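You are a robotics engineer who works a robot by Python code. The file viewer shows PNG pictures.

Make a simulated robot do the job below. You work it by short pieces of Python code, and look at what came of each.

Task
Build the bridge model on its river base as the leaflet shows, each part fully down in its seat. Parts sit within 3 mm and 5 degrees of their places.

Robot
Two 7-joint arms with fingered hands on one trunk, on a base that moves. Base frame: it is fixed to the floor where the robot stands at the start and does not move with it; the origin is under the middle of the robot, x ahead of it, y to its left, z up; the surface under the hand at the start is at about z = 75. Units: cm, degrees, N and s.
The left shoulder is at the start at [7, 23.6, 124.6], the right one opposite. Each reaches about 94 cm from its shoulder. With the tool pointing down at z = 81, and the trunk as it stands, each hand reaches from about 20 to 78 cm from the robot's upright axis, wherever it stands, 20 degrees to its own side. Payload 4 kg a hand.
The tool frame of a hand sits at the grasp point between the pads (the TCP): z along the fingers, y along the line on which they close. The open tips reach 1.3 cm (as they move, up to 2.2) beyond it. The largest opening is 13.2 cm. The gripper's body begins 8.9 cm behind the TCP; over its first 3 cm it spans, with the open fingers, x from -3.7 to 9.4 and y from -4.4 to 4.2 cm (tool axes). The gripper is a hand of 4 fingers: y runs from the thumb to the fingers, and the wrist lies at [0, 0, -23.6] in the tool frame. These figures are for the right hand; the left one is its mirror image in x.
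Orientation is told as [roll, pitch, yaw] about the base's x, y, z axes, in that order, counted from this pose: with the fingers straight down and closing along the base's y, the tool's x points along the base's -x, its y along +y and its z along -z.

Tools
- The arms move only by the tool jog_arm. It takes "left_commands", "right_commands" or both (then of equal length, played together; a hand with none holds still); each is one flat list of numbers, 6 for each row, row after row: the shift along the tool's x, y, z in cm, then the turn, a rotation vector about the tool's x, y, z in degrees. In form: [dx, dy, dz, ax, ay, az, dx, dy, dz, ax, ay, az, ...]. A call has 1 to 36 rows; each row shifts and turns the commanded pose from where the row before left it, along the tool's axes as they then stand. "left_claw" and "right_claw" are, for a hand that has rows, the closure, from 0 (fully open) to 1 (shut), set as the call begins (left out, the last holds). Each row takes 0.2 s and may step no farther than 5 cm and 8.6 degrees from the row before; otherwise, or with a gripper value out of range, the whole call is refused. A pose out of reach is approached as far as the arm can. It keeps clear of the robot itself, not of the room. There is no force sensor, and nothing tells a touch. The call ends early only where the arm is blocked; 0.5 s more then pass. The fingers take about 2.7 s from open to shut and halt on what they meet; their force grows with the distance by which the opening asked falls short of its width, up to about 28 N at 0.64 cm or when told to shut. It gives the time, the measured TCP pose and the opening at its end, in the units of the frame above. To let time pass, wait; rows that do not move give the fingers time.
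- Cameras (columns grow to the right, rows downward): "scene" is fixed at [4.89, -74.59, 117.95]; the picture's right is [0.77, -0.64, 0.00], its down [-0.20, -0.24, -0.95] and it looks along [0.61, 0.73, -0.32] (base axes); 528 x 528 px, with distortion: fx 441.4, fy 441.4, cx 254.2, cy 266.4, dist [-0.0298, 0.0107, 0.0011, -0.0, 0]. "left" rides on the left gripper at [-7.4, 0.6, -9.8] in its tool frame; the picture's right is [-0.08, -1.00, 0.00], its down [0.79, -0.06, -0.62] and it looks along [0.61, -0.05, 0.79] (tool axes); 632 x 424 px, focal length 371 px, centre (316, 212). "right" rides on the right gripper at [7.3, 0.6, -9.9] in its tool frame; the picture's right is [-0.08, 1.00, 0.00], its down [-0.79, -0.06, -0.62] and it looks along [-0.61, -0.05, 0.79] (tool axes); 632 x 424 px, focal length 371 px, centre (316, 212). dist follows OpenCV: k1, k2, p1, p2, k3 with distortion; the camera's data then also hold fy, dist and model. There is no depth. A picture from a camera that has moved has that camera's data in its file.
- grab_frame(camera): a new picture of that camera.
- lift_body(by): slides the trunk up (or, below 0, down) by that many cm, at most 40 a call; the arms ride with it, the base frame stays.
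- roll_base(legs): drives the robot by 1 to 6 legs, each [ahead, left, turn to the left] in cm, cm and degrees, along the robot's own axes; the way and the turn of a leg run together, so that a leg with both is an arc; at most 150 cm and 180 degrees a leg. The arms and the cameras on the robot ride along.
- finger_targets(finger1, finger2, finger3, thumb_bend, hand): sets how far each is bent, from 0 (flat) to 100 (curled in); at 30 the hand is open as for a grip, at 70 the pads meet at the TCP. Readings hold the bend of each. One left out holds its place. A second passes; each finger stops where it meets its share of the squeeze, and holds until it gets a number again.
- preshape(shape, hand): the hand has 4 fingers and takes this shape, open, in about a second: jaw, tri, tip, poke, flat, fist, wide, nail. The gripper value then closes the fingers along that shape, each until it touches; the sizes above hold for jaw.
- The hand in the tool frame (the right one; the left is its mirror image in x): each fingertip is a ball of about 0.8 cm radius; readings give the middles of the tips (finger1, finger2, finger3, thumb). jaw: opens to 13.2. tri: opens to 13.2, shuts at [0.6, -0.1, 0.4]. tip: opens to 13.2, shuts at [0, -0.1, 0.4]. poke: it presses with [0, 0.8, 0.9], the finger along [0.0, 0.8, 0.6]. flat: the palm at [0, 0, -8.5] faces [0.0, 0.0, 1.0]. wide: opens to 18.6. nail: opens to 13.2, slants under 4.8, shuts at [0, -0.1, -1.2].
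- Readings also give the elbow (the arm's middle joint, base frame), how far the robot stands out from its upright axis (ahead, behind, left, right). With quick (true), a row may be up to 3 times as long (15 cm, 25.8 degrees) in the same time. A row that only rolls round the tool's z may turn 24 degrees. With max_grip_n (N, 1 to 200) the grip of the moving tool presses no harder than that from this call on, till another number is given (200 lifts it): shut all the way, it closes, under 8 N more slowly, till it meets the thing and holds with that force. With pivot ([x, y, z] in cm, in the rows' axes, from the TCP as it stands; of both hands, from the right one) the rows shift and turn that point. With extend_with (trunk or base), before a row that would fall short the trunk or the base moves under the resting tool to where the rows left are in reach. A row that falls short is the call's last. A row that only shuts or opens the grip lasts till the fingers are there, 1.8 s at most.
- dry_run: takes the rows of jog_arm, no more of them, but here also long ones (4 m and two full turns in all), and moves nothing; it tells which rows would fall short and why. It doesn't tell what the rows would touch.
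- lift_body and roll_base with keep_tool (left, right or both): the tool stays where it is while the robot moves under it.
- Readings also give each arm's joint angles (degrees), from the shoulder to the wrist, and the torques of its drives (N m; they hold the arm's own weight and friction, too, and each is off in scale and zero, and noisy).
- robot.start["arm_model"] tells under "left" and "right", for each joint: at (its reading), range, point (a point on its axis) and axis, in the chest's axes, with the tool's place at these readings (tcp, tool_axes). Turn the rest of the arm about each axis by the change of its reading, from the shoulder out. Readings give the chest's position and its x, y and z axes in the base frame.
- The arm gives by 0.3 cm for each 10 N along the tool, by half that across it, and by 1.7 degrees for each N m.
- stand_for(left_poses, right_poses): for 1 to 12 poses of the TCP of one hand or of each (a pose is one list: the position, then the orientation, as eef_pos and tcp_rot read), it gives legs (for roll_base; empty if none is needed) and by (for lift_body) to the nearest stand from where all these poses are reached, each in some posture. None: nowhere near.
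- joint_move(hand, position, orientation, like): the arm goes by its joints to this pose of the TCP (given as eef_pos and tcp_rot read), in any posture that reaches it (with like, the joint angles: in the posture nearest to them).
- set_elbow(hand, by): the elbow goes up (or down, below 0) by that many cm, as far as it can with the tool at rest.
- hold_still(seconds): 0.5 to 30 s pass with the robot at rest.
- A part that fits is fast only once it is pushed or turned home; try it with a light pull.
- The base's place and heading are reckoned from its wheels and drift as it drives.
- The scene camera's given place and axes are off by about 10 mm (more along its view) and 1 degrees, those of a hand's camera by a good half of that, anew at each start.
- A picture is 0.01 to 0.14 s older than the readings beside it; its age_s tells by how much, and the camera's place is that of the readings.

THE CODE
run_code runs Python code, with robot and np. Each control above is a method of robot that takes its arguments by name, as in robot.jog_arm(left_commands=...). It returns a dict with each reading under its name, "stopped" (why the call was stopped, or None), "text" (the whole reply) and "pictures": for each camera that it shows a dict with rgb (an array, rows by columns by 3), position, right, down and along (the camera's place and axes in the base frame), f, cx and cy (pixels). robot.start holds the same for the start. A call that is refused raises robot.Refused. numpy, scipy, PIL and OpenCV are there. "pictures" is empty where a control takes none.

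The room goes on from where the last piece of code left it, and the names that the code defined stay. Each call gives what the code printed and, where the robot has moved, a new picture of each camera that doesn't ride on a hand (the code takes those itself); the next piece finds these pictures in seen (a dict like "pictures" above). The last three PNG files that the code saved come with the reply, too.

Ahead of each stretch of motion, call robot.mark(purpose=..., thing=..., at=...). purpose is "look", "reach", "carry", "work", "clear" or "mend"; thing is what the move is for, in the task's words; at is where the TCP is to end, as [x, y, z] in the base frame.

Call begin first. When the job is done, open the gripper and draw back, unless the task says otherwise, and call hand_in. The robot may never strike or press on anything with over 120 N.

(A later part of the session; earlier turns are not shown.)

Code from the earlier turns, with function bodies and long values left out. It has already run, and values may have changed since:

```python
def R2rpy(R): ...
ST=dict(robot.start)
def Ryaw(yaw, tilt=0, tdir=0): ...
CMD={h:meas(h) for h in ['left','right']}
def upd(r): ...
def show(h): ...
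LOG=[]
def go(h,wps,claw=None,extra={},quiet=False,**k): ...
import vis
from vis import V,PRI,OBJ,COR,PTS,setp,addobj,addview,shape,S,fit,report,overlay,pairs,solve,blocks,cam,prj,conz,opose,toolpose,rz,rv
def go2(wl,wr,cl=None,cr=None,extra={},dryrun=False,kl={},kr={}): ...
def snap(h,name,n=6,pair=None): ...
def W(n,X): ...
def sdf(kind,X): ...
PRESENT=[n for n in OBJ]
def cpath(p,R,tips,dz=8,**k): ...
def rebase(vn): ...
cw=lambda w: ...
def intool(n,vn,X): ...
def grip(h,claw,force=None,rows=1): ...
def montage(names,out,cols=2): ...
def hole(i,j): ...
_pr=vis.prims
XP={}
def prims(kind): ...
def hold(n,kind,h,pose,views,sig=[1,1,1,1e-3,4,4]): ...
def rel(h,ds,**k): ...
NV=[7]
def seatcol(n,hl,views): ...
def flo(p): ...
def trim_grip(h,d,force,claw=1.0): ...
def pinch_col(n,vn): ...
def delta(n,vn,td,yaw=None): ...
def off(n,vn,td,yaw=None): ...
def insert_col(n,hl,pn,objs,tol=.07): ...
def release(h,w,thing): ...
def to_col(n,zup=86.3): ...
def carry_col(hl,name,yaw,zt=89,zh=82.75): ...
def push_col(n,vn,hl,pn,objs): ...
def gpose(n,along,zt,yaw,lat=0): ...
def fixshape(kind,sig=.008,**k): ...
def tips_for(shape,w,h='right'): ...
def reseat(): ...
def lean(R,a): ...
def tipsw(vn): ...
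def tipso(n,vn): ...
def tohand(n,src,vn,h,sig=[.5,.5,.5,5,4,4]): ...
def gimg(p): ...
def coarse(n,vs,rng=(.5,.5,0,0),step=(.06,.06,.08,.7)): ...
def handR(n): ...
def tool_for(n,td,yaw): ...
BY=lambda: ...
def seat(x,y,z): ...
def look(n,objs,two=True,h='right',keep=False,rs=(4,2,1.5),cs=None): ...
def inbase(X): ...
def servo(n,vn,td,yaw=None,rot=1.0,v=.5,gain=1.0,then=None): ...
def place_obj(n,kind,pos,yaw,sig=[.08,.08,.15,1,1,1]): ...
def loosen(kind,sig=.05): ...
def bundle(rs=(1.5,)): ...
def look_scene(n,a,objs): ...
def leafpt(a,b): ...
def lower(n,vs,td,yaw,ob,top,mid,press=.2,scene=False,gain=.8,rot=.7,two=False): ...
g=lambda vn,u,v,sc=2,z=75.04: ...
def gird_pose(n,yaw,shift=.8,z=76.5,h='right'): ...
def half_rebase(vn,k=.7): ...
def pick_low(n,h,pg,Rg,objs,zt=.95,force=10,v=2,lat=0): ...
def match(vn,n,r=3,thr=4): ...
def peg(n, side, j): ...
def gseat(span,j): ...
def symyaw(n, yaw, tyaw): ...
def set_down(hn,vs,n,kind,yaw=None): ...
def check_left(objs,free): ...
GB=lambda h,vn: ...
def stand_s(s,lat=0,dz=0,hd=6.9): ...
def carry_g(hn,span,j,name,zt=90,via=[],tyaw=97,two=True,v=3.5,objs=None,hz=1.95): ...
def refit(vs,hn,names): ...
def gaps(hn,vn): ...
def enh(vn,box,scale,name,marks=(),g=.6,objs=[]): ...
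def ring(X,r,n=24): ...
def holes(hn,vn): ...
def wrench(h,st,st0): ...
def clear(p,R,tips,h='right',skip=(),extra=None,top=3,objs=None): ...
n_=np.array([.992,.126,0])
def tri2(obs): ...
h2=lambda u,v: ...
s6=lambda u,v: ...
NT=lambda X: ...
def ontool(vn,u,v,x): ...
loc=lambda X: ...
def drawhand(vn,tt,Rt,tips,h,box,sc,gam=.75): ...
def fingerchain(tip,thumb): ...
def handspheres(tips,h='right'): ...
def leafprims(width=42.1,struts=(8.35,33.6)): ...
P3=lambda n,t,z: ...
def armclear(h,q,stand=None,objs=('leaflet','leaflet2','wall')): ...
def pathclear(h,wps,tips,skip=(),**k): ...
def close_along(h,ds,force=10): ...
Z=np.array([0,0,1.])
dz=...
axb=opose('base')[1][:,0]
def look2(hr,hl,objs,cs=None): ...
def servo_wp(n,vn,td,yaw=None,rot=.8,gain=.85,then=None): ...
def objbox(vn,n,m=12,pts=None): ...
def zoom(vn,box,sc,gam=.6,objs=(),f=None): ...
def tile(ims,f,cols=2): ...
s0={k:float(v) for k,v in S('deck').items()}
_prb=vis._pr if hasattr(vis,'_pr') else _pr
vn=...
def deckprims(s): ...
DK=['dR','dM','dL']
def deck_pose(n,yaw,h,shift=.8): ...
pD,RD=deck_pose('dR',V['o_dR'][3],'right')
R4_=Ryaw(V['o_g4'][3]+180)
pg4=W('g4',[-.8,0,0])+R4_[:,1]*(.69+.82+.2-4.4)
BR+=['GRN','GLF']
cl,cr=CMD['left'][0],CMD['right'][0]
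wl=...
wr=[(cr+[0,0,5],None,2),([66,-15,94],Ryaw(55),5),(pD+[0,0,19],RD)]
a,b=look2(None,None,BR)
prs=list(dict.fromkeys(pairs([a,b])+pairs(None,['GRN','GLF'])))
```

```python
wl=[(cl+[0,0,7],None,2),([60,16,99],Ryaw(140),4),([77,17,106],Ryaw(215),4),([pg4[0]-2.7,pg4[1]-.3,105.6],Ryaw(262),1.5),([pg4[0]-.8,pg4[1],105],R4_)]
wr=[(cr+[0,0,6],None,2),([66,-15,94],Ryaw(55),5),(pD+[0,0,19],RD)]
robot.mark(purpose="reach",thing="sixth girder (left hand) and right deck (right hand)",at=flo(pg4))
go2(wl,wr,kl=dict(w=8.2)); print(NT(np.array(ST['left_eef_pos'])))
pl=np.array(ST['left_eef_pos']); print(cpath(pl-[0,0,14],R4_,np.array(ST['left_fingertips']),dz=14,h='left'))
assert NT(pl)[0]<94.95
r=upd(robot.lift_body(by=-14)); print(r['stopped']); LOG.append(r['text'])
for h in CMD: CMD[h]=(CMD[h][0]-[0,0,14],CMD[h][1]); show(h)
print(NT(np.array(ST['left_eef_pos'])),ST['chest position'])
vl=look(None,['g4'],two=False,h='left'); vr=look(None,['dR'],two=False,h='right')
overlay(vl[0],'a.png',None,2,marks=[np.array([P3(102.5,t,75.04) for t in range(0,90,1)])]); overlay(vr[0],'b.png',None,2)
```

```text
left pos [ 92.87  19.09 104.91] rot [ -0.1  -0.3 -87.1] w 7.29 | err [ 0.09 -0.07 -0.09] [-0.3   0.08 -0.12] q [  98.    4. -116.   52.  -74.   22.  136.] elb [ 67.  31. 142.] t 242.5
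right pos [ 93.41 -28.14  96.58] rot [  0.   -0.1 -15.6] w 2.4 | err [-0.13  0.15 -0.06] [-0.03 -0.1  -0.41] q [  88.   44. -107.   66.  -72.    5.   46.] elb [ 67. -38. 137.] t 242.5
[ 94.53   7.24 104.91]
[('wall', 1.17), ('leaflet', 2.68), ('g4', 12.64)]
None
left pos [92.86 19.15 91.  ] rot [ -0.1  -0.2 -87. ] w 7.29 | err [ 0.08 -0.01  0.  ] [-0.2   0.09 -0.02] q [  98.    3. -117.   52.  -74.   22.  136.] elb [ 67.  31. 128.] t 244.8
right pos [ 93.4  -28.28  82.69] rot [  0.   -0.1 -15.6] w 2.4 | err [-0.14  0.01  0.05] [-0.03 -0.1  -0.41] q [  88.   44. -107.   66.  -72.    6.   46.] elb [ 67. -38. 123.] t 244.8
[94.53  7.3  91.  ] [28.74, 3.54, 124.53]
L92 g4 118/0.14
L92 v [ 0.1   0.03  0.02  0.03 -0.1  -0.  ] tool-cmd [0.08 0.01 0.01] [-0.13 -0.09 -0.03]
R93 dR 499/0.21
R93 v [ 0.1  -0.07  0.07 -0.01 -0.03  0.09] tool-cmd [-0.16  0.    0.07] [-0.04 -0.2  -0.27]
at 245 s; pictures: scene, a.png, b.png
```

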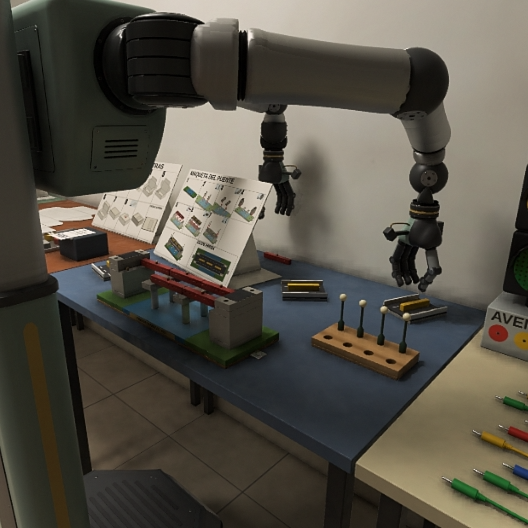

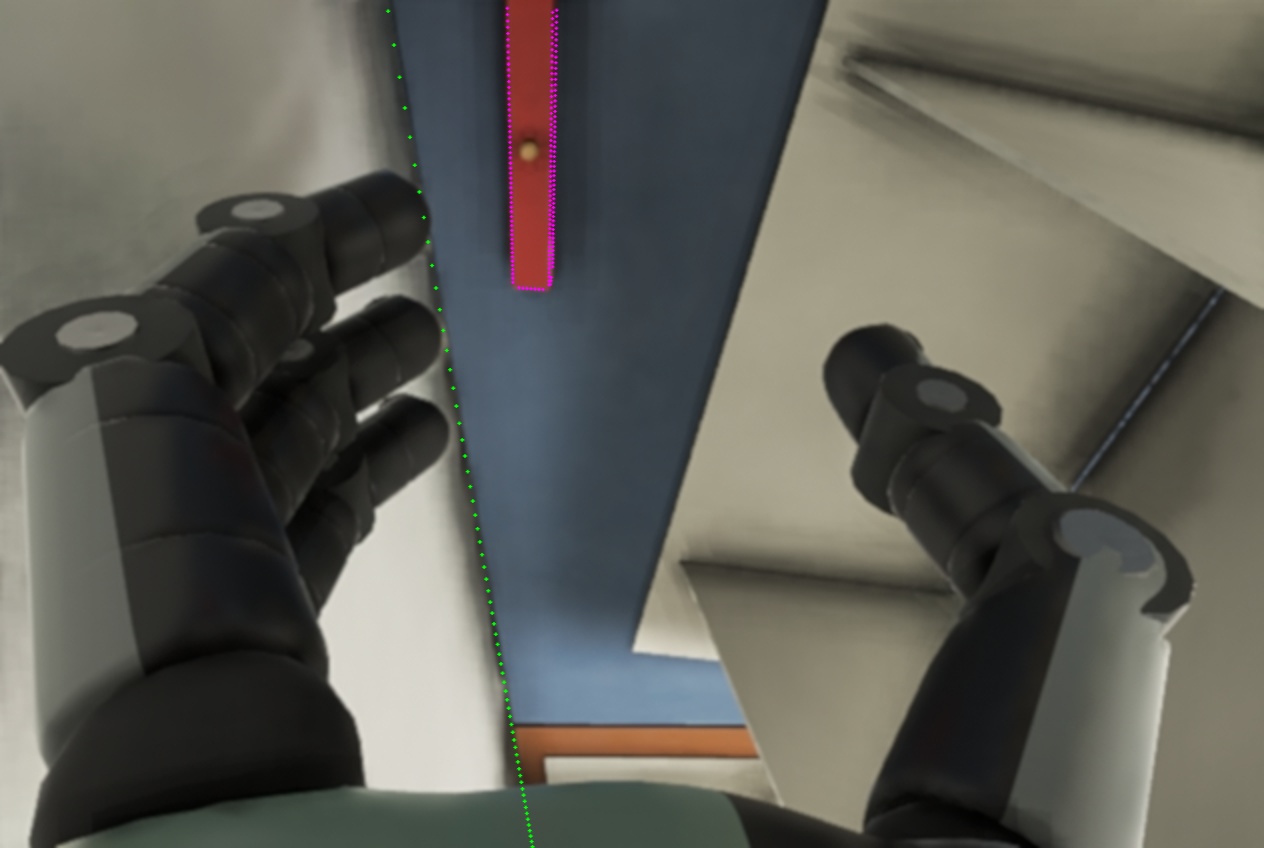

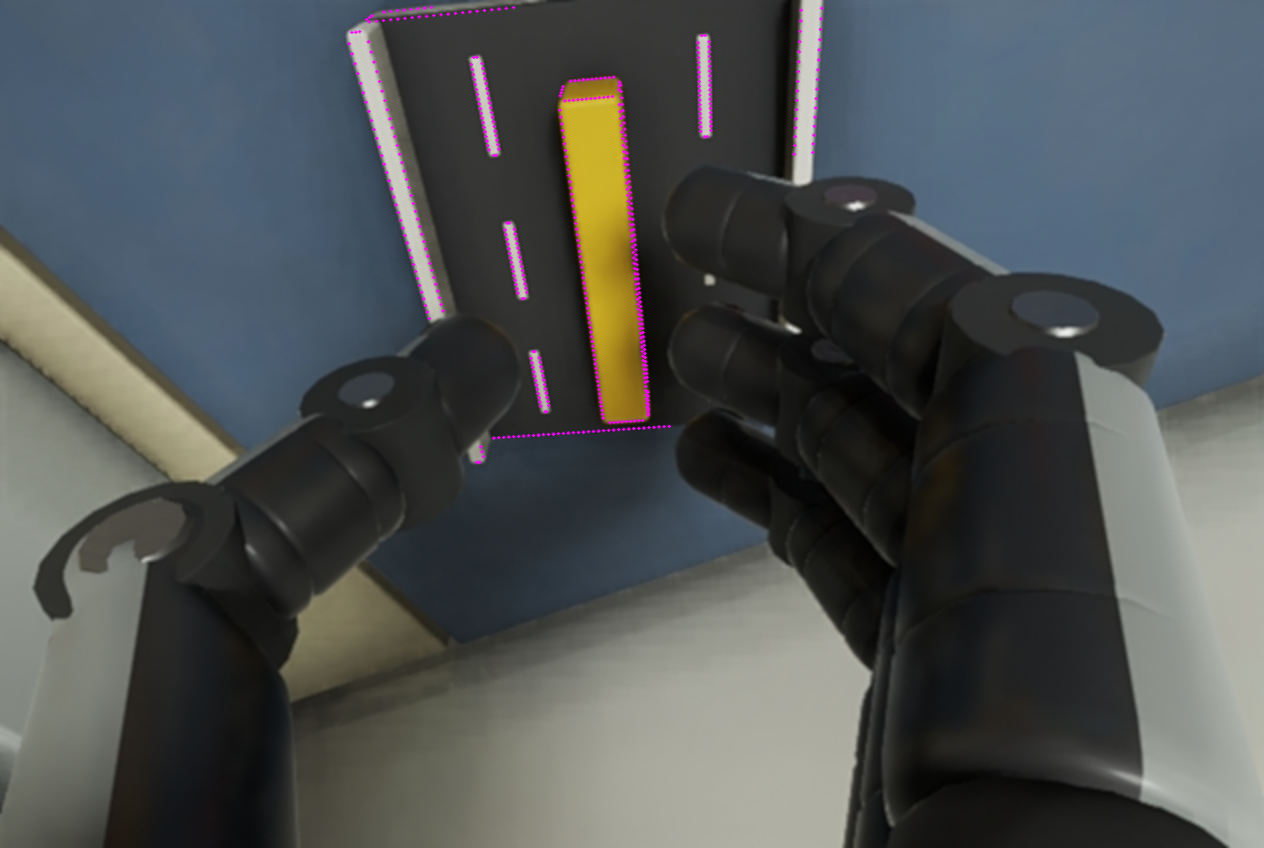

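```python
half_rebase(vl[0]); half_rebase(vr[0])
fit(pairs(None,['g4']),['o_g4'],rs=(2,1.5)); print(V['o_g4'])
R4_=Ryaw(V['o_g4'][3]+180); pg4=W('g4',[-.8,0,0])+R4_[:,1]*(.69+.82+.2-4.35); pg4[2]=76.75
go2([(pg4-n_*.25+[0,0,6],R4_,2),(pg4-n_*.05+[0,0,2.3],None)],[(pD+[0,0,2.5],RD,1),(pD,None)],kl=dict(v=2.5),kr=dict(v=2))
st0=dict(ST)
vl=look(None,['g4'],two=False,h='left'); vr=look(None,['dR'],two=False,h='right')
print(tipso('g4',vl[0]),NT(toolpose(vl[0])[0]),armclear('left',ST['left_joint angles'])); print(tipso('dR',vr[0]))
print(clear(*toolpose(vl[0]),np.array(ST['left_fingertips']),'left'))
overlay(vl[0],'a.png',None,2,marks=[np.array([P3(102.5,t,75.04) for t in range(0,90,1)])]); overlay(vr[0],'b.png',None,2)
```

```text
[96.22 20.1   0.   93.04  0.    0.  ]
left pos [93.78 19.06 79.09] rot [  0.1   0.2 -87.1] w 7.29 | err [ 0.2  -0.09  0.04] [ 0.2  -0.09 -0.14] q [  85.   -4. -123.   34.  -66.   22.  131.] elb [ 67.  27. 119.] t 247.1
right pos [ 93.59 -28.21  77.44] rot [  0.    0.  -15.5] w 2.56 | err [ 0.05  0.08 -0.2 ] [ 0.    0.   -0.31] q [  82.   41. -108.   60.  -67.    6.   44.] elb [ 68. -36. 120.] t 247.1
L94 g4 161/0.20
L94 v [ 0.01 -0.05 -0.03 -0.02  0.01 -0.03] tool-cmd [ 0.08 -0.05  0.04] [ 0.21 -0.11 -0.15]
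R95 dR 598/0.27
R95 v [0.02 0.   0.05 0.03 0.06 0.  ] tool-cmd [ 0.04  0.08 -0.07] [-0.   -0.04 -0.23]
[[-3.12 -1.73  3.52]
 [-0.93 -1.78  3.61]
 [ 1.46 -1.85  3.55]
 [-0.83  7.23  3.67]] [95.32  7.15 79.09] ({'leaflet': (6.4, 0), 'leaflet2': (39.1, 9), 'wall': (3.4, 0)}, array([ 91.6,  16.6, 110.4]), array([ 66.9,  26.7, 119.7]))
[[-3.21  2.14  2.07]
 [-0.76  2.07  2.07]
 [ 1.48  2.12  2.08]
 [-0.74 -2.15  2.28]]
[('wall', 0.39), ('g4', 1.41), ('table', 2.69)]
at 247 s; pictures: scene, a.png, b.png
```

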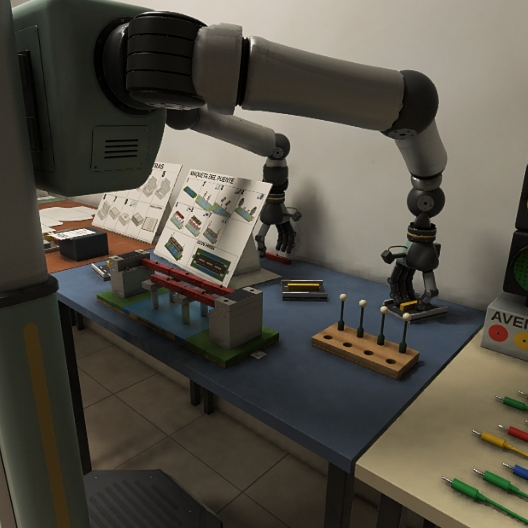

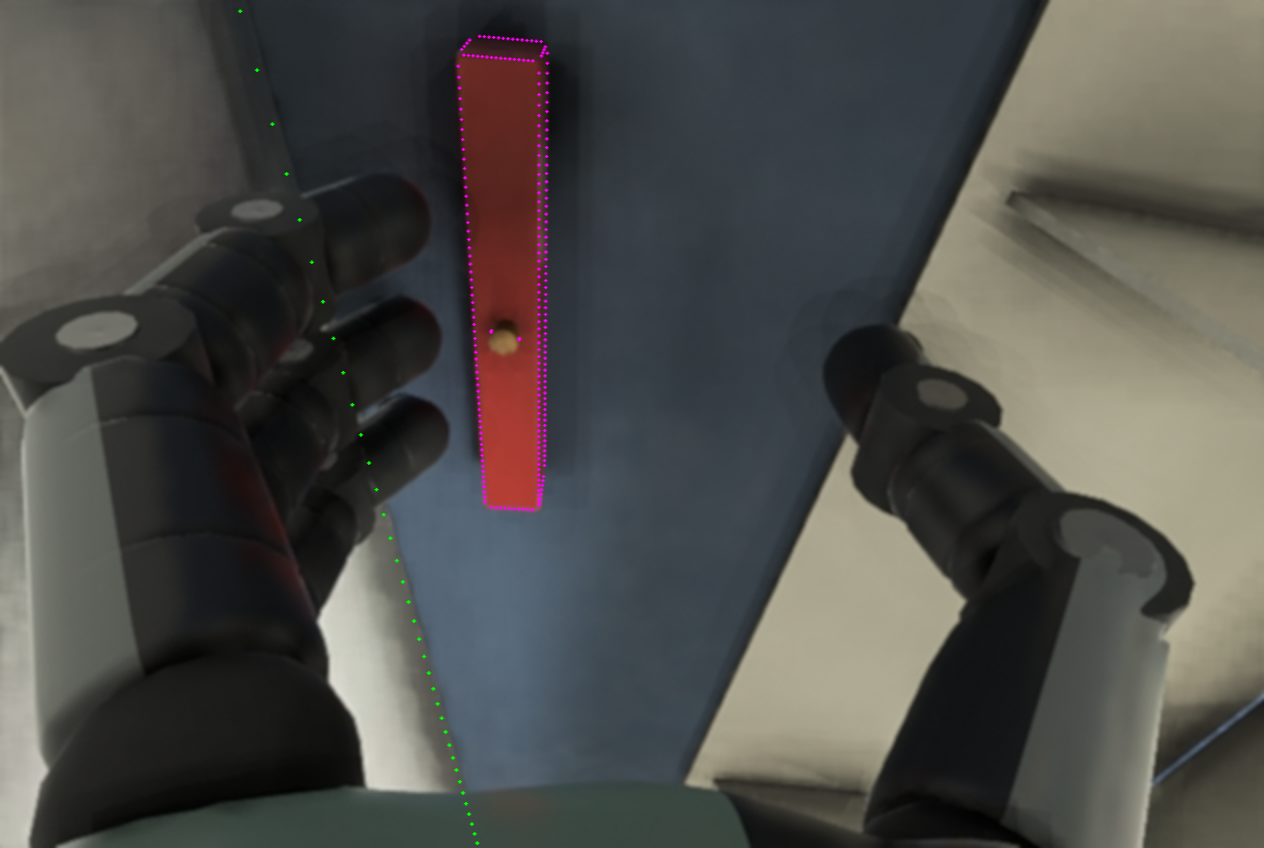

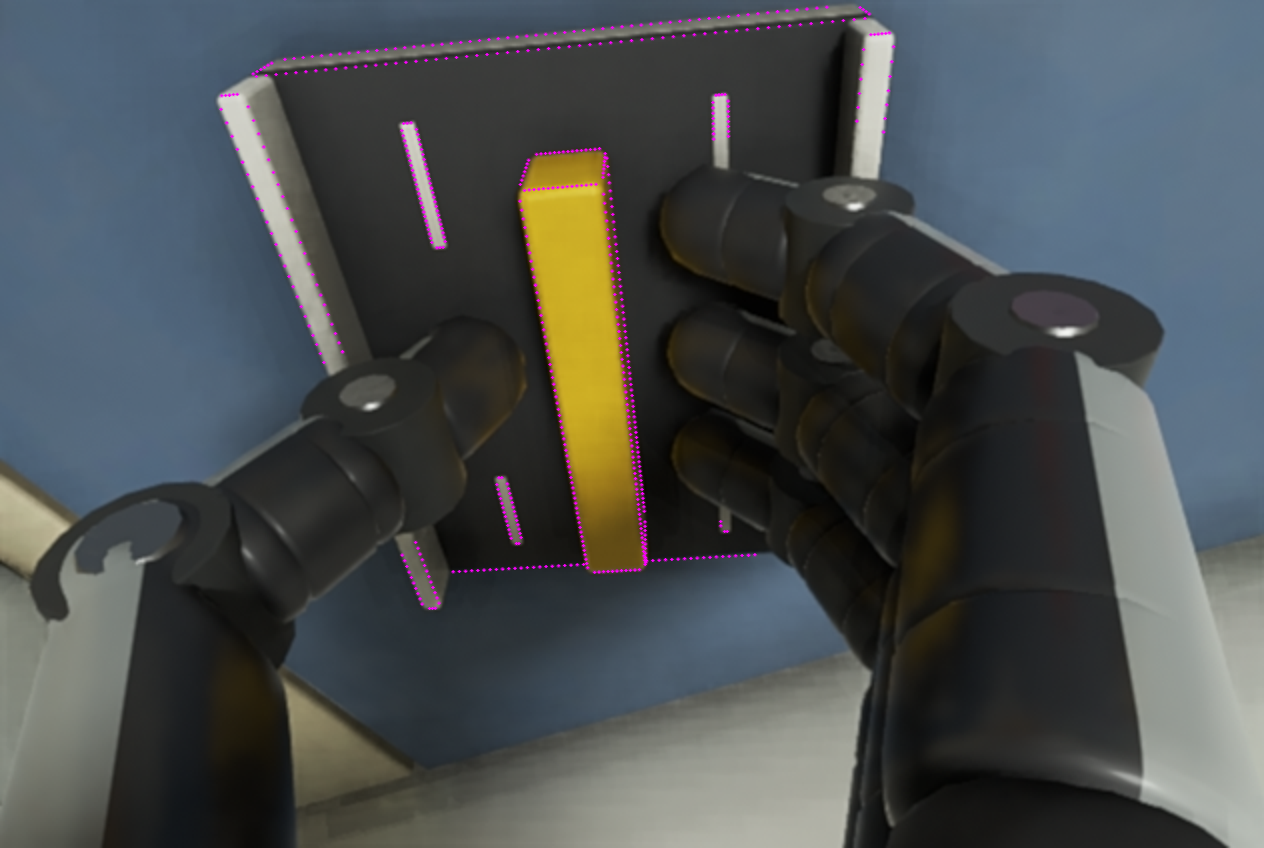

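```python
go2([(CMD['left'][0]+[0,0,-2.32],None)],[(CMD['right'][0]+[0,0,.001],None)],cr=1.0,extra={'max_grip_n':12},kl=dict(v=.6))
vl=look(None,['g4'],two=False,h='left'); T=tipso('g4',vl[0]); print(T,wrench('left',ST,st0)); print(ST['right_fingertips'])
assert 1.1<T[:3,2].mean()<1.45 and T[:3,1].max()<-1.5
dz=T[:3,2].mean()-.97
close_along('left',[-.2*dz*Z,-.2*dz*Z,n_*.08-.2*dz*Z,n_*.15-.2*dz*Z,n_*.15-.2*dz*Z,n_*.07,0*Z,0*Z,0*Z,0*Z,0*Z],force=10)
print(ST['right_fingertips'],ST['right_width'])
NV[0]+=1; vn='L%d'%NV[0]; snap('left',vn,8); V['v_'+vn][:]=V['v_'+vl[0]]*.5; vs4=[vn]
tohand('h_g4','g4',vn,'left',sig=[.5,.5,.06,5,8,1.5]); OBJ['h_g4']['views']=vs4; V['o_h_g4'][1]=-.2; PRI['o_h_g4'][0][1]=-.2
coarse('h_g4',vs4,(.3,.6,0,2.1)); fit(pairs(vs4,['h_g4']),['o_h_g4'],rs=(3,2,1.5)); print(V['o_h_g4'],vis.COV['o_h_g4']); report(pairs(vs4,['h_g4'])); print(tipso('h_g4',vn)); PRESENT.remove('g4')
overlay(vn,'a.png',(100,0,500,330),2.4)
vn2='R%d'%NV[0]; snap('right',vn2,8); V['v_'+vn2][:]=V['v_'+vr[0]]*.7; vsD=[vn2]
tohand('h_dR','dR',vn2,'right',sig=[.5,.5,.06,5,2,1.5]); OBJ['h_dR']['views']=vsD
coarse('h_dR',vsD,(.2,.4,0,1.4)); fit(pairs(vsD,['h_dR']),['o_h_dR'],rs=(3,2,1.5)); print(V['o_h_dR'],vis.COV['o_h_dR']); report(pairs(vsD,['h_dR'])); print(tipso('h_dR',vn2)); PRESENT.remove('dR')
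overlay(vn2,'b.png',(80,0,500,330),2.4)
```

```text
left pos [93.75 19.11 76.51] rot [  0.    0.3 -87.1] w 7.29 | err [ 0.17 -0.04 -0.22] [ 0.3   0.02 -0.14] q [  82.   -7. -128.   30.  -62.   26.  132.] elb [ 66.  26. 118.] t 248.6
right pos [ 93.6  -28.23  77.44] rot [  0.   -0.1 -15.5] w 0.8 | err [ 0.06  0.06 -0.2 ] [-0.03 -0.1  -0.31] q [  82.   41. -108.   61.  -67.    6.   44.] elb [ 68. -36. 120.] t 248.6
L96 g4 199/0.33
L96 v [ 0.05  0.02  0.07  0.03 -0.    0.01] tool-cmd [ 0.07 -0.02 -0.1 ] [ 0.31 -0.01 -0.14]
[[-3.08 -1.72  1.04]
 [-0.89 -1.77  1.14]
 [ 1.5  -1.83  1.09]
 [-0.8   7.24  1.22]] (array([0.37, 0.33, 0.27]), array([ 0.42,  0.16, -0.37, -0.21,  0.03, -0.11, -0.01]))
[[2.34, 1.11, 0.45], [-0.09, 1.12, 0.53], [-2.29, 1.1, 0.49], [-0.04, -1.4, 0.35]]
Traceback (most recent call last):
  File "code131", line 3, in <module>
    assert 1.1<T[:3,2].mean()<1.45 and T[:3,1].max()<-1.5
           ^^^^^^^^^^^^^^^^^^^^^^^^^^^^^^^^^^^^^^^^^^^^^^
AssertionError
at 249 s; pictures: scene
```

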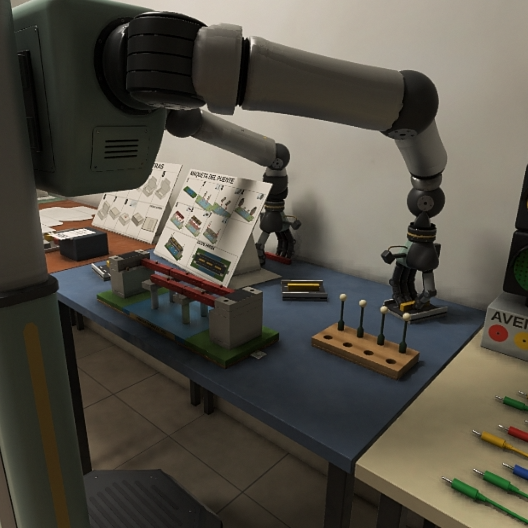

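```python
dz=.1
close_along('left',[-.2*dz*Z,-.2*dz*Z,n_*.08-.2*dz*Z,n_*.15-.2*dz*Z,n_*.12-.2*dz*Z,n_*.05,0*Z,0*Z,0*Z,0*Z],force=10)
print(ST['right_fingertips'],ST['right_width'])
NV[0]+=1; vn='L%d'%NV[0]; snap('left',vn,8); V['v_'+vn][:]=V['v_'+vl[0]]*.5; vs4=[vn]
tohand('h_g4','g4',vn,'left',sig=[.5,.5,.06,5,8,1.5]); OBJ['h_g4']['views']=vs4; V['o_h_g4'][1]=-.2; PRI['o_h_g4'][0][1]=-.2
coarse('h_g4',vs4,(.3,.6,0,2.1)); fit(pairs(vs4,['h_g4']),['o_h_g4'],rs=(3,2,1.5)); print(V['o_h_g4'],vis.COV['o_h_g4']); report(pairs(vs4,['h_g4'])); print(tipso('h_g4',vn)); PRESENT.remove('g4')
overlay(vn,'a.png',(100,0,500,330),2.4)
vn2='R%d'%NV[0]; snap('right',vn2,8); V['v_'+vn2][:]=V['v_'+vr[0]]*.7; vsD=[vn2]
tohand('h_dR','dR',vn2,'right',sig=[.5,.5,.06,5,2,1.5]); OBJ['h_dR']['views']=vsD
coarse('h_dR',vsD,(.2,.4,0,1.4)); fit(pairs(vsD,['h_dR']),['o_h_dR'],rs=(3,2,1.5)); print(V['o_h_dR'],vis.COV['o_h_dR']); report(pairs(vsD,['h_dR'])); print(tipso('h_dR',vn2)); PRESENT.remove('dR')
overlay(vn2,'b.png',(80,0,500,330),2.4)
```

```text
left pos [94.21 19.19 76.55] rot [  0.1   0.3 -87.1] w 1.09 | err [ 0.23 -0.01 -0.08] [ 0.3  -0.08 -0.14] q [  81.   -9. -130.   26.  -62.   29.  131.] elb [ 66.  24. 117.] t 253.0
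None [[-2.28, 1.08, 0.53], [-0.01, 1.1, 0.46], [2.24, 1.15, 0.49], [0.0, -1.62, 0.41]] [68.0, 68.0, 68.0, 66.0]
[[2.34, 1.11, 0.45], [-0.09, 1.12, 0.53], [-2.29, 1.1, 0.49], [-0.04, -1.4, 0.35]] 0.81
in hand from table [  -0.72    2.21   -1.62 -179.84   -0.14   -0.33]
[  -0.89   -0.25   -1.59 -179.64   -0.6    -0.03] [0.03 0.02 0.05 0.08 0.66 0.34]
L97 h_g4 152/0.16
[[-3.18 -1.29  1.07]
 [-0.91 -1.33  1.14]
 [ 1.34 -1.39  1.11]
 [-0.88  1.39  1.16]]
in hand from table [ 0.77 -0.07 -2.52  0.23 -0.    0.13]
[ 0.77 -0.1  -2.53  0.18  0.1  -0.03] [0.   0.   0.01 0.03 0.13 0.06]
R97 h_dR 527/0.29
[[-3.1   1.22  2.08]
 [-0.67  1.22  2.  ]
 [ 1.53  1.2   2.04]
 [-0.73 -1.3   2.18]]
at 253 s; pictures: scene, a.png, b.png
```

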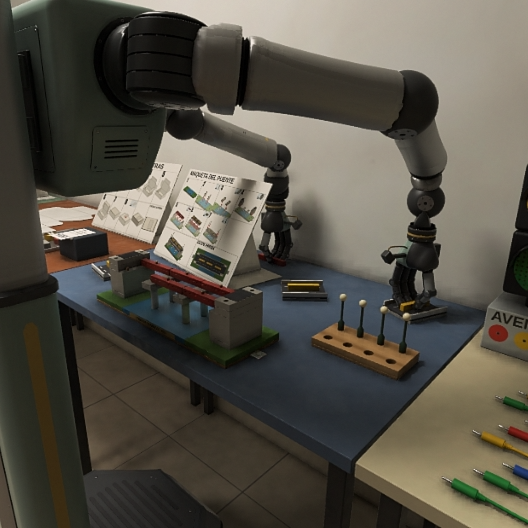

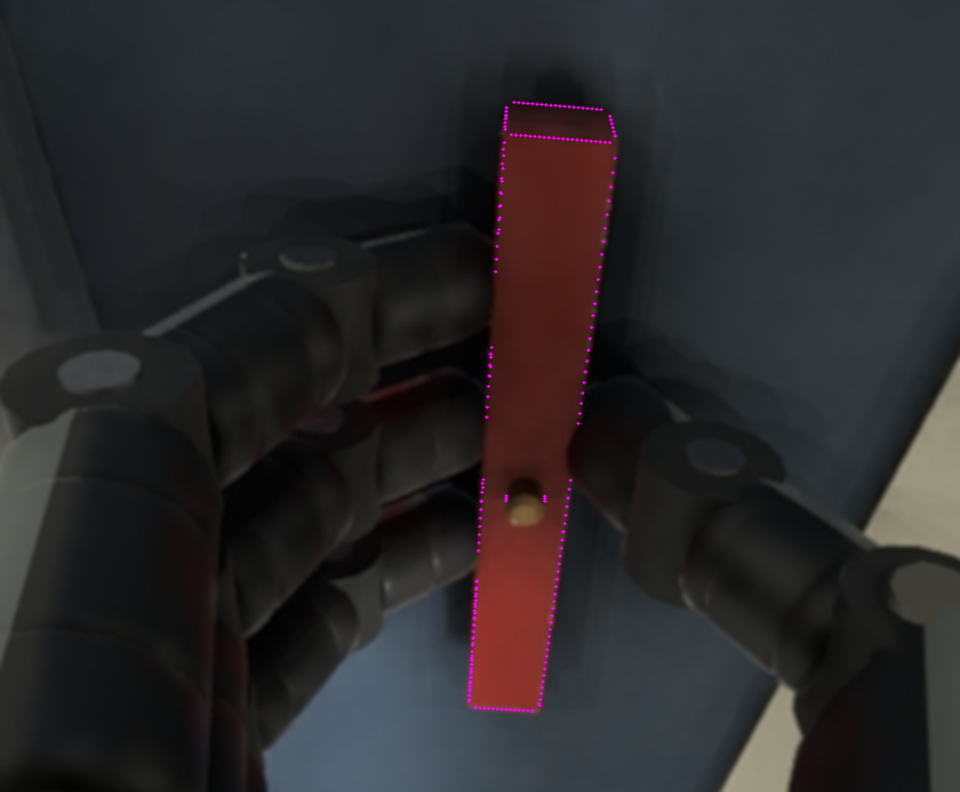

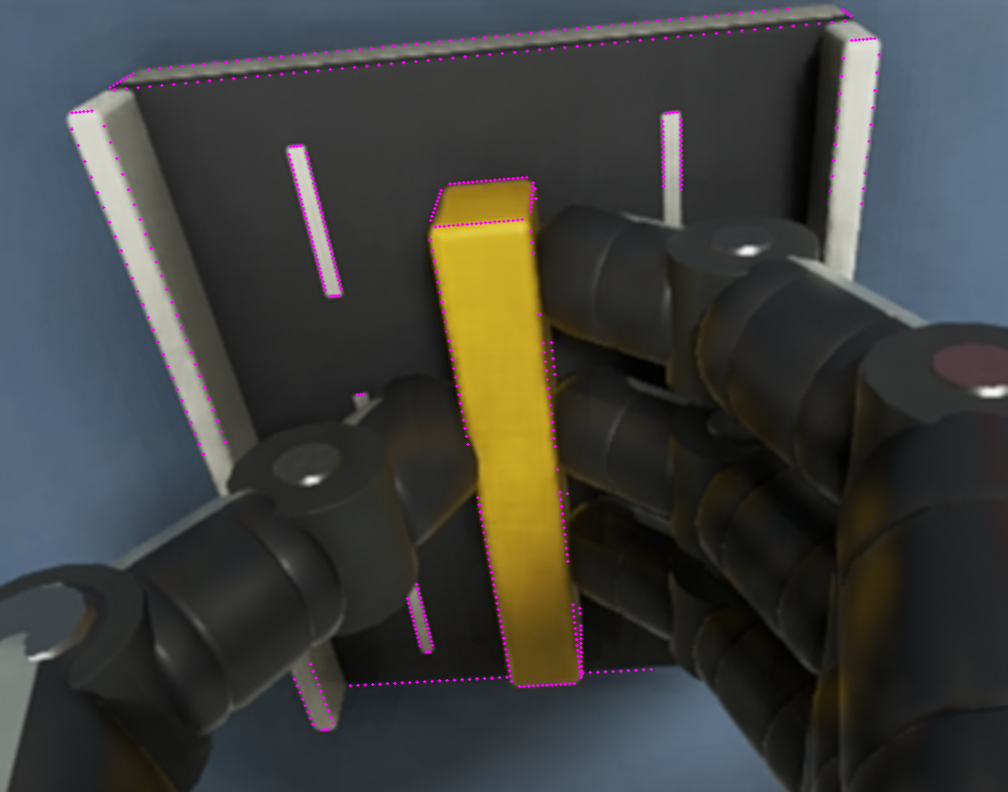

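```python
half_rebase(vn); half_rebase(vn2)
sdL,syL=gseat('L',1); syL=symyaw('h_g4',syL,97); phL,RhL=tool_for('h_g4',sdL-axb*.3+[0,0,1.95],syL); print(phL)
def dseat(gf,gn):
    hh=S('girder')['h']; A,B=W(gf,[0,0,hh]),W(gn,[0,0,hh]); d=A-B; print('pegs',inbase(A),inbase(B),round(np.linalg.norm(d),3))
    return (A+B)/2,np.degrees(np.arctan2(d[1],d[0]))+90
sdD,syD=dseat('GRF','GRN'); print(sdD,syD)
c=CMD['left'][0]; cr=CMD['right'][0]
wl=[(c+[0,0,1.2],None,1),(c-n_*.6+[0,0,6],None,2),(c-n_*.9+[0,0,14.6],None)]
print(pathclear('left',wl,np.array(ST['left_fingertips']),v=2.5),cpath(wl[-1][0],CMD['left'][1],np.array(ST['left_fingertips']),dz=14,h='left'))
robot.mark(purpose="carry",thing="sixth girder (left hand) and right deck (right hand)",at=flo(phL-[0,0,1.95]))
go2(wl,[(cr+[0,0,2.5],None)],kl=dict(v=2.5))
r=upd(robot.lift_body(by=14)); print(r['stopped']); LOG.append(r['text'])
for h in CMD: CMD[h]=(CMD[h][0]+[0,0,14],CMD[h][1]); show(h)
phD,RhD=tool_for('h_dR',sdD+axb*.35+[0,0,2.2],symyaw('h_dR',BY(),97)); print(phD,R2rpy(RhD))
c=CMD['left'][0]
wl=[(c+[-2.5,0,.6],Ryaw(266),1.5),([76,18,105],Ryaw(212),4),([55,16,96],Ryaw(130),3),([phL[0],phL[1],90],RhL,1.5),(phL,None)]
wr=[([72,-17,95],Ryaw(45),4),([phD[0]+2,phD[1],92],RhD,2),(phD,None)]
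print(pathclear('left',wl,np.array(ST['left_fingertips']),w=8.2)); print(pathclear('right',wr,np.array(ST['right_fingertips'])))
go2(wl,wr,dryrun=True,kl=dict(w=8.2))
```

```text
peg distance 9.414 [6.27 2.43 6.4 ] [15.68  2.47  6.41]
[46.41 14.1  86.74]
pegs [-10.97  -2.5    8.  ] [-11.03   2.46   8.07] 4.959
[51.93 -7.95 84.82] 97.95509357125486
(8, [('table', (0.77, 0)), ('wall', (1.05, 0)), ('leaflet', (3.6, 0)), ('dM', (16.95, 0)), ('base', (31.71, 0))]) [('wall', 1.94), ('leaflet', 3.54), ('table', 14.84)]
left pos [93.19 19.08 91.18] rot [  0.1   0.3 -87.1] w 1.09 | err [ 0.05 -0.05 -0.06] [ 0.14 -0.02 -0.07] q [  99.    3. -118.   52.  -73.   23.  136.] elb [ 67.  31. 128.] t 255.6
right pos [ 93.5  -28.14  80.17] rot [  0.   -0.1 -15.6] w 0.81 | err [-0.07  0.11  0.09] [-0.01 -0.03 -0.3 ] q [  86.   43. -108.   64.  -69.    6.   45.] elb [ 68. -37. 122.] t 255.6
None
left pos [ 93.18  19.04 105.12] rot [  0.    0.3 -87.1] w 1.09 | err [ 0.04 -0.09 -0.12] [ 0.14  0.08 -0.07] q [  99.    3. -117.   52.  -74.   23.  136.] elb [ 67.  31. 142.] t 257.8
right pos [ 93.46 -28.3   94.03] rot [  0.    0.  -15.5] w 0.8 | err [-0.11 -0.05 -0.05] [ 0.02  0.06 -0.2 ] q [  86.   43. -109.   64.  -69.    6.   46.] elb [ 68. -37. 136.] t 257.8
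[51.87 -8.37 89.55] [-0.1   0.03 97.04]
(24, [('AL', (1.87, 23)), ('GLF', (2.3, 23)), ('leaflet', (2.52, 5)), ('wall', (2.57, 0)), ('CL', (3.0, 23))])
(17, [('GRN', (3.03, 16)), ('GRF', (3.14, 16)), ('AR', (3.41, 16)), ('GMN', (4.82, 16)), ('CR', (5.16, 16))])
24 every row is in reach
left fingertips at the last pose, as now bent (base frame): [[45.1, 16.0, 86.2], [45.4, 13.8, 86.2], [45.7, 11.5, 86.2], [48.1, 14.1, 86.4]]
right fingertips at the last pose, as now bent (base frame): [[51.1, -10.8, 89.0], [50.8, -8.5, 89.0], [50.5, -6.2, 89.0], [53.3, -8.2, 89.2]]
at 258 s; pictures: scene
```

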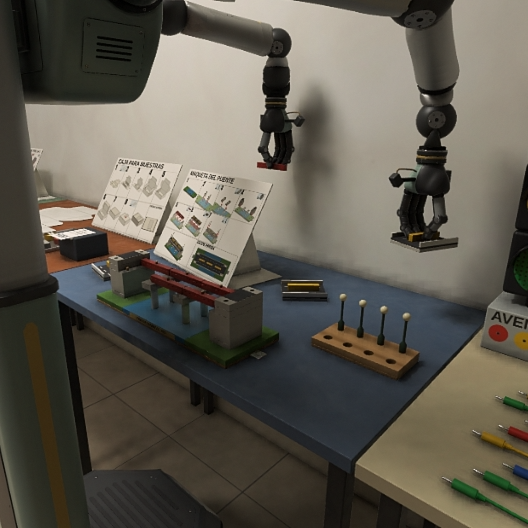

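```python
go2(wl,wr,kl=dict(w=8.2))
PRI['o_h_g4']=(V['o_h_g4'].copy(),np.array([.2,.2,.06,2,2,1.])); PRI['o_h_dR']=(V['o_h_dR'].copy(),np.array([.3,.3,.2,3,3,2]))
a,b=look2('h_dR','h_g4',BR,cs=(.12,.12,0,1.4))
syD=symyaw('h_dR',97.5,97)
off('h_dR',a,sdD,syD); off('h_g4',b,sdL,syL); gaps('h_g4',b); holes('h_g4',b)
overlay(a,'a.png',None,2); overlay(b,'b.png',(72,0,532,400),2.4)
```

```text
left pos [46.41 13.82 86.73] rot [ 0.8 -0.1 97.5] w 0.99 | err [-0.   -0.28 -0.01] [0.11 0.21 0.43] q [  76.    7. -130.  130.  -65.  -36.   30.] elb [ 65.  34. 128.] t 263.8
right pos [51.83 -8.29 89.49] rot [-0.1 -0.1 96.9] w 0.8 | err [-0.04  0.08 -0.06] [ 0.13  0.02 -0.14] q [  74.   29. -123.  138.  -72.  -39.   17.] elb [ 69. -29. 128.] t 263.8
R98 base 41/0.20; pLF 4/0.43; pLN 5/0.25; CL 90/0.15; AR 9/0.38; AL 22/0.33; GMF 90/0.29; GMN 65/0.42; GRF 5/0.51; GLF 53/0.19; h_dR 441/0.30
L98 base 109/0.28; pRF 23/0.20; pRN 9/0.23; CR 83/0.26; CL 32/0.75; AR 7/0.65; AL 160/0.23; GMF 144/0.17; GMN 85/0.25; GRF 21/0.35; GRN 7/0.98; GLF 102/0.22; h_g4 148/0.24
R98 v [ 0.06  0.01  0.05 -0.01 -0.15  0.02] tool-cmd [-0.06  0.01  0.  ]
L98 v [ 0.02 -0.03  0.07 -0.02 -0.06 -0.11] tool-cmd [-0.05 -0.28  0.07]
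o_h_dR [ 0.78 -0.14 -2.56 -0.41 -0.56  0.25] [0.   0.   0.01 0.04 0.14 0.07]
o_h_g4 [  -0.85   -0.29   -1.57 -180.43   -1.31    0.11] [0.01 0.01 0.04 0.06 0.5  0.26]
offset [-0.06  0.38  2.18] rot [-0.07 -0.77 -0.9 ]
offset [ 0.03 -0.53  2.04] rot [ 0.03 -0.55 -0.53]
ends along the bridge [ 5.04 15.84]
holes [array([15.14,  2.46,  8.44]), array([5.74, 2.52, 8.45])]
at 264 s; pictures: scene, a.png, b.png
```

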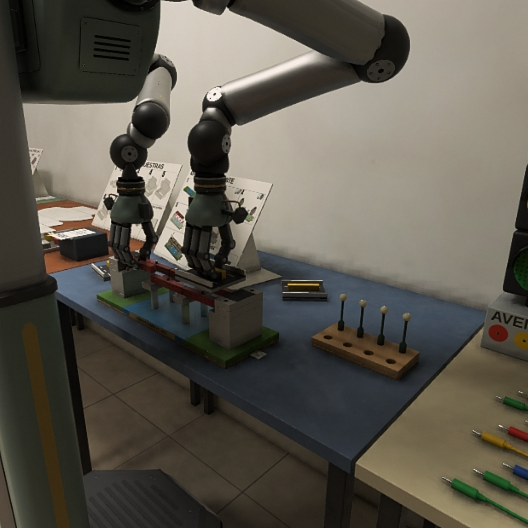

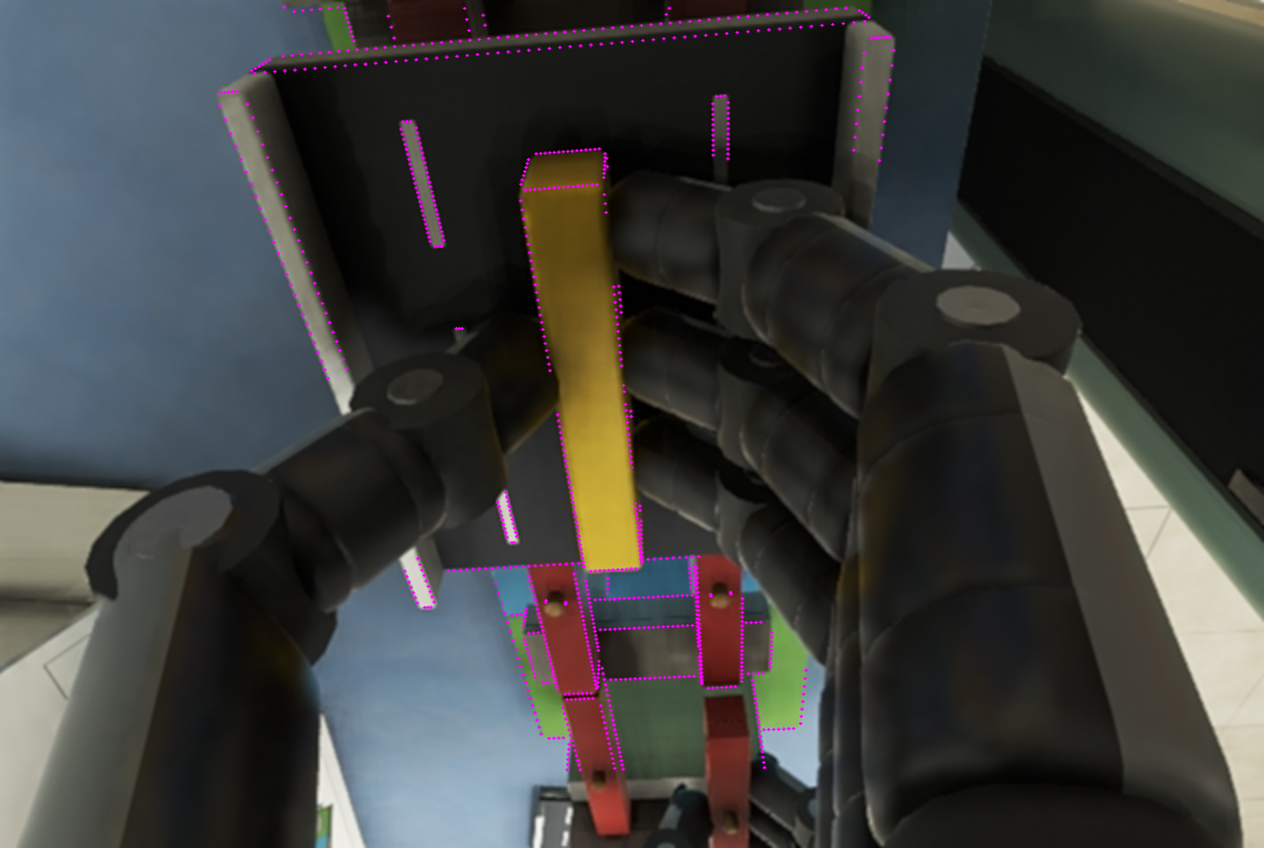

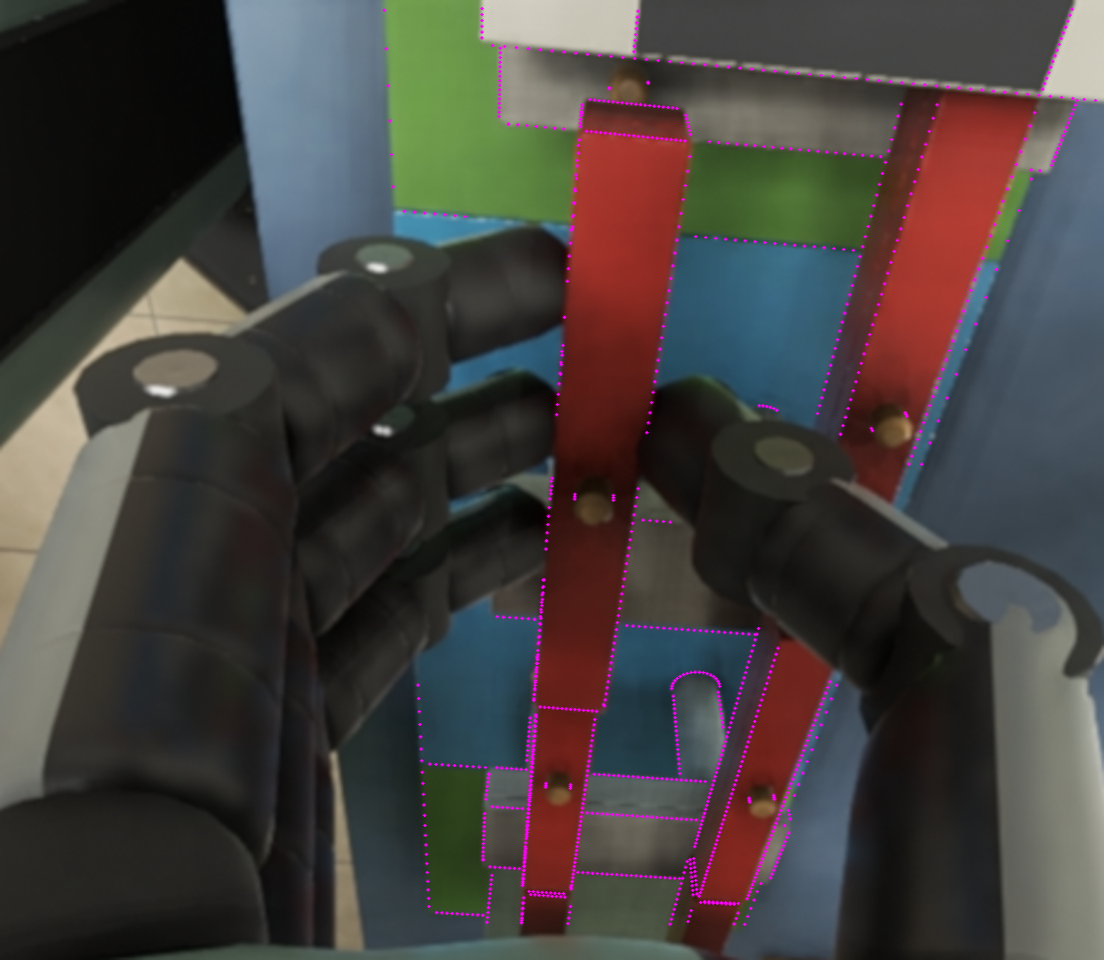

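```python
recent=['R91','L91',a,b]
for n in ['CL','CR','GMN','GMF','GRF','GRN','GLF']:
    print(n,'old',inbase(W(n,[0,0,0])),V['o_'+n][3:]); OBJ[n]['views']=[v for v in OBJ[n]['views'] if v in recent]
    PRI['o_'+n]=(V['o_'+n].copy(),np.array([.05,.05,.02,.4,.4,.4]))
names=['CL','CR','GMN','GMF','GRF','GRN','GLF']
fit(pairs(recent),['v_'+v for v in recent]+['o_'+n for n in names]+['o_h_g4','o_h_dR'],rs=(2,1.5,1.5)); report(pairs(recent))
for n in names: print(n,'new',inbase(W(n,[0,0,0])),V['o_'+n][3:])
sdL,syL=gseat('L',1); syL=symyaw('h_g4',syL,97); off('h_g4',b,sdL,syL)
robot.mark(purpose="carry",thing="sixth girder",at=flo(tool_for('h_g4',sdL,syL)[0]))
go('left',servo_wp('h_g4',b,sdL+[0,0,1.8],syL,gain=.92),v=.4,w=3)
b=look('h_g4',BR,two=False,h='left')[0]; off('h_g4',b,sdL,syL); gaps('h_g4',b); holes('h_g4',b)
```

```text
CL old [ 5.45 -0.07  5.06] [97.2  -0.53 -0.04]
CR old [-5.51 -0.05  5.05] [96.75 -0.41  0.03]
GMN old [-0.03  2.46  6.47] [97.16 -0.22 -0.76]
GMF old [-0.04 -2.59  6.47] [96.9  -0.28  0.19]
GRF old [-10.97  -2.5    6.46] [97.44 -0.11  0.06]
GRN old [-11.04   2.43   6.52] [96.97 -0.35 -0.93]
GLF old [11.06 -2.55  6.48] [-82.1    0.01  -0.4 ]
R91 base 111/0.31; pRN 6/0.56; pLF 17/0.20; pLN 13/0.77; CR 65/0.13; CL 102/0.18; AR 145/0.33; AL 12/0.10; GMF 151/0.15; GMN 118/0.16; GRF 102/0.14; GRN 139/0.32; GLF 36/0.30
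L91 base 175/0.17; pRF 13/0.49; pRN 13/0.88; pLF 6/0.06; pLN 13/0.09; CR 106/0.22; CL 111/0.20; AR 20/0.45; AL 60/0.20; GMF 120/0.17; GMN 158/0.20; GRF 41/0.17; GRN 60/0.20; GLF 134/0.20
R98 base 41/0.15; pLF 4/0.28; pLN 5/0.13; CL 89/0.19; AR 9/0.20; AL 22/0.14; GMF 90/0.14; GMN 67/0.40; GRF 5/0.19; GLF 53/0.18; h_dR 440/0.29
L98 base 109/0.23; pRF 23/0.25; pRN 9/0.45; CR 86/0.24; CL 31/0.13; AR 7/0.40; AL 161/0.26; GMF 144/0.20; GMN 85/0.19; GRF 19/0.18; GRN 7/1.01; GLF 102/0.14; h_g4 147/0.24
CL new [ 5.5  -0.09  5.05] [97.42 -0.37  0.05]
CR new [-5.51 -0.05  5.06] [97.04 -0.48  0.03]
GMN new [-0.    2.43  6.46] [97.22 -0.06 -0.75]
GMF new [-0.03 -2.62  6.46] [96.91  0.02  0.08]
GRF new [-10.97  -2.5    6.47] [97.41  0.2   0.22]
GRN new [-11.04   2.42   6.52] [96.78 -0.35 -1.06]
GLF new [11.07 -2.56  6.48] [-82.13   0.08  -0.17]
peg distance 9.383 [6.3  2.41 6.4 ] [15.68  2.47  6.41]
offset [ 0.02 -0.55  2.05] rot [ 0.04 -0.44 -0.61]
left servo d [-0.02  0.51 -0.25] rot [-0.03  0.35  0.49]
left pos [46.44 14.48 86.56] rot [ 1.2  0.2 97.4] w 0.99 | err [ 0.05 -0.12  0.07] [-0.21  0.22 -0.16] q [  76.    9. -130.  130.  -64.  -37.   28.] elb [ 65.  35. 128.] t 264.8
L99 base 102/0.33; pRF 23/0.27; pRN 11/0.88; CR 82/0.20; CL 42/0.18; AR 5/0.32; AL 208/0.26; GMF 146/0.19; GMN 90/0.20; GRF 15/0.11; GRN 2/0.40; GLF 98/0.15; h_g4 136/0.28
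L99 v [ 0.01  0.01 -0.02 -0.02  0.06  0.04] tool-cmd [-0.09 -0.21  0.04] [-0.23  0.32 -0.13]
h_g4 [  -0.86   -0.28   -1.58 -180.43   -1.12    0.19] +- [0.03 0.02 0.04 0.07 0.7  0.41]
offset [-0.06  0.01  1.75] rot [-0.42  0.12 -0.53]
ends along the bridge [ 5.6 16.4]
holes [array([15.7 ,  2.48,  8.13]), array([6.3 , 2.51, 8.19])]
at 265 s; pictures: scene
```

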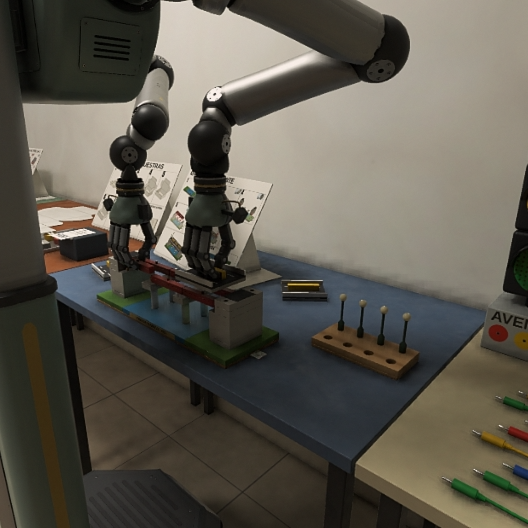

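```python
PRI['o_h_g4']=(np.array([-.855,-.285,-1.575,-180.43,-1.2,.15]),np.array([.02,.04,.03,.4,.6,.3]))
go('left',servo_wp('h_g4',b,sdL+[0,0,1.75],syL,gain=.8,rot=.8,then=np.array([0,0,-.9])),v=.35,w=3)
b=look('h_g4',BR,two=False,h='left')[0]; off('h_g4',b,sdL,syL); gaps('h_g4',b); holes('h_g4',b); st0=dict(ST)
```

```text
left servo d [ 0.05 -0.   -0.  ] rot [ 0.33 -0.1   0.43]
left pos [46.64 14.39 85.69] rot [ 0.9 -0.1 97.9] w 0.99 | err [ 0.21 -0.19  0.1 ] [-0.21  0.06 -0.08] q [  74.    8. -131.  128.  -63.  -38.   27.] elb [ 64.  35. 128.] t 266.1
L100 base 87/0.26; pRF 26/0.45; pRN 11/0.60; CR 87/0.20; CL 56/0.24; AR 2/0.41; AL 220/0.21; GMF 132/0.12; GMN 81/0.22; GRF 6/0.41; GLF 102/0.19; h_g4 107/0.25
L100 v [-0.02 -0.05 -0.06  0.04  0.02  0.02] tool-cmd [-0.04 -0.27  0.03] [-0.12  0.11 -0.06]
h_g4 [  -0.85   -0.27   -1.57 -180.92   -1.31    0.11] +- [0.02 0.01 0.03 0.08 0.51 0.29]
offset [ 0.03 -0.05  0.84] rot [ 0.13 -0.36 -0.54]
ends along the bridge [ 5.54 16.34]
holes [array([15.64,  2.4 ,  7.25]), array([6.24, 2.43, 7.24])]
at 266 s; pictures: scene
```

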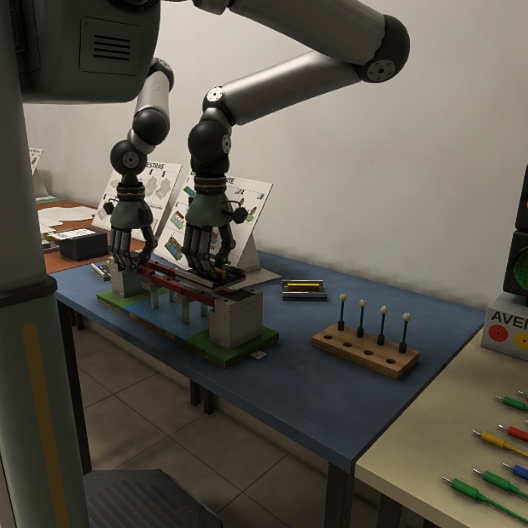

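```python
go('left',servo_wp('h_g4',b,sdL+[0,0,.84],syL,gain=1.0,rot=.6,then=np.array([0,0,-.5])),v=.25,w=3)
b=look('h_g4',BR,two=False,h='left')[0]; e,r=off('h_g4',b,sdL,syL); holes('h_g4',b); print(wrench('left',ST,st0))
```

```text
left servo d [-0.03  0.05 -0.  ] rot [-0.08  0.21  0.32]
left pos [46.43 14.35 85.12] rot [ 1.1 -0.3 98.5] w 1.05 | err [ 0.03 -0.28  0.03] [0.04 0.07 0.19] q [  72.   11. -128.  128.  -66.  -38.   26.] elb [ 64.  36. 126.] t 267.1
L101 base 84/0.28; pRF 28/0.54; pRN 14/0.72; CR 73/0.19; CL 61/0.35; AL 235/0.22; GMF 121/0.27; GMN 79/0.16; GLF 105/0.14; h_g4 109/0.34
L101 v [ 0.03 -0.01 -0.01 -0.02  0.09 -0.05] tool-cmd [-0.06 -0.28  0.1 ] [-0.01  0.2   0.17]
h_g4 [  -0.85   -0.27   -1.57 -180.94   -1.37    0.07] +- [0.02 0.01 0.03 0.1  0.53 0.3 ]
offset [-0.01 -0.01  0.41] rot [ 0.22 -0.11  0.  ]
holes [array([15.69,  2.48,  6.83]), array([6.29, 2.43, 6.8 ])]
(array([-0.52,  1.64, -0.76]), array([-0.37,  0.01, -0.57, -0.3 , -0.4 ,  0.28,  0.02]))
at 267 s; pictures: scene
```

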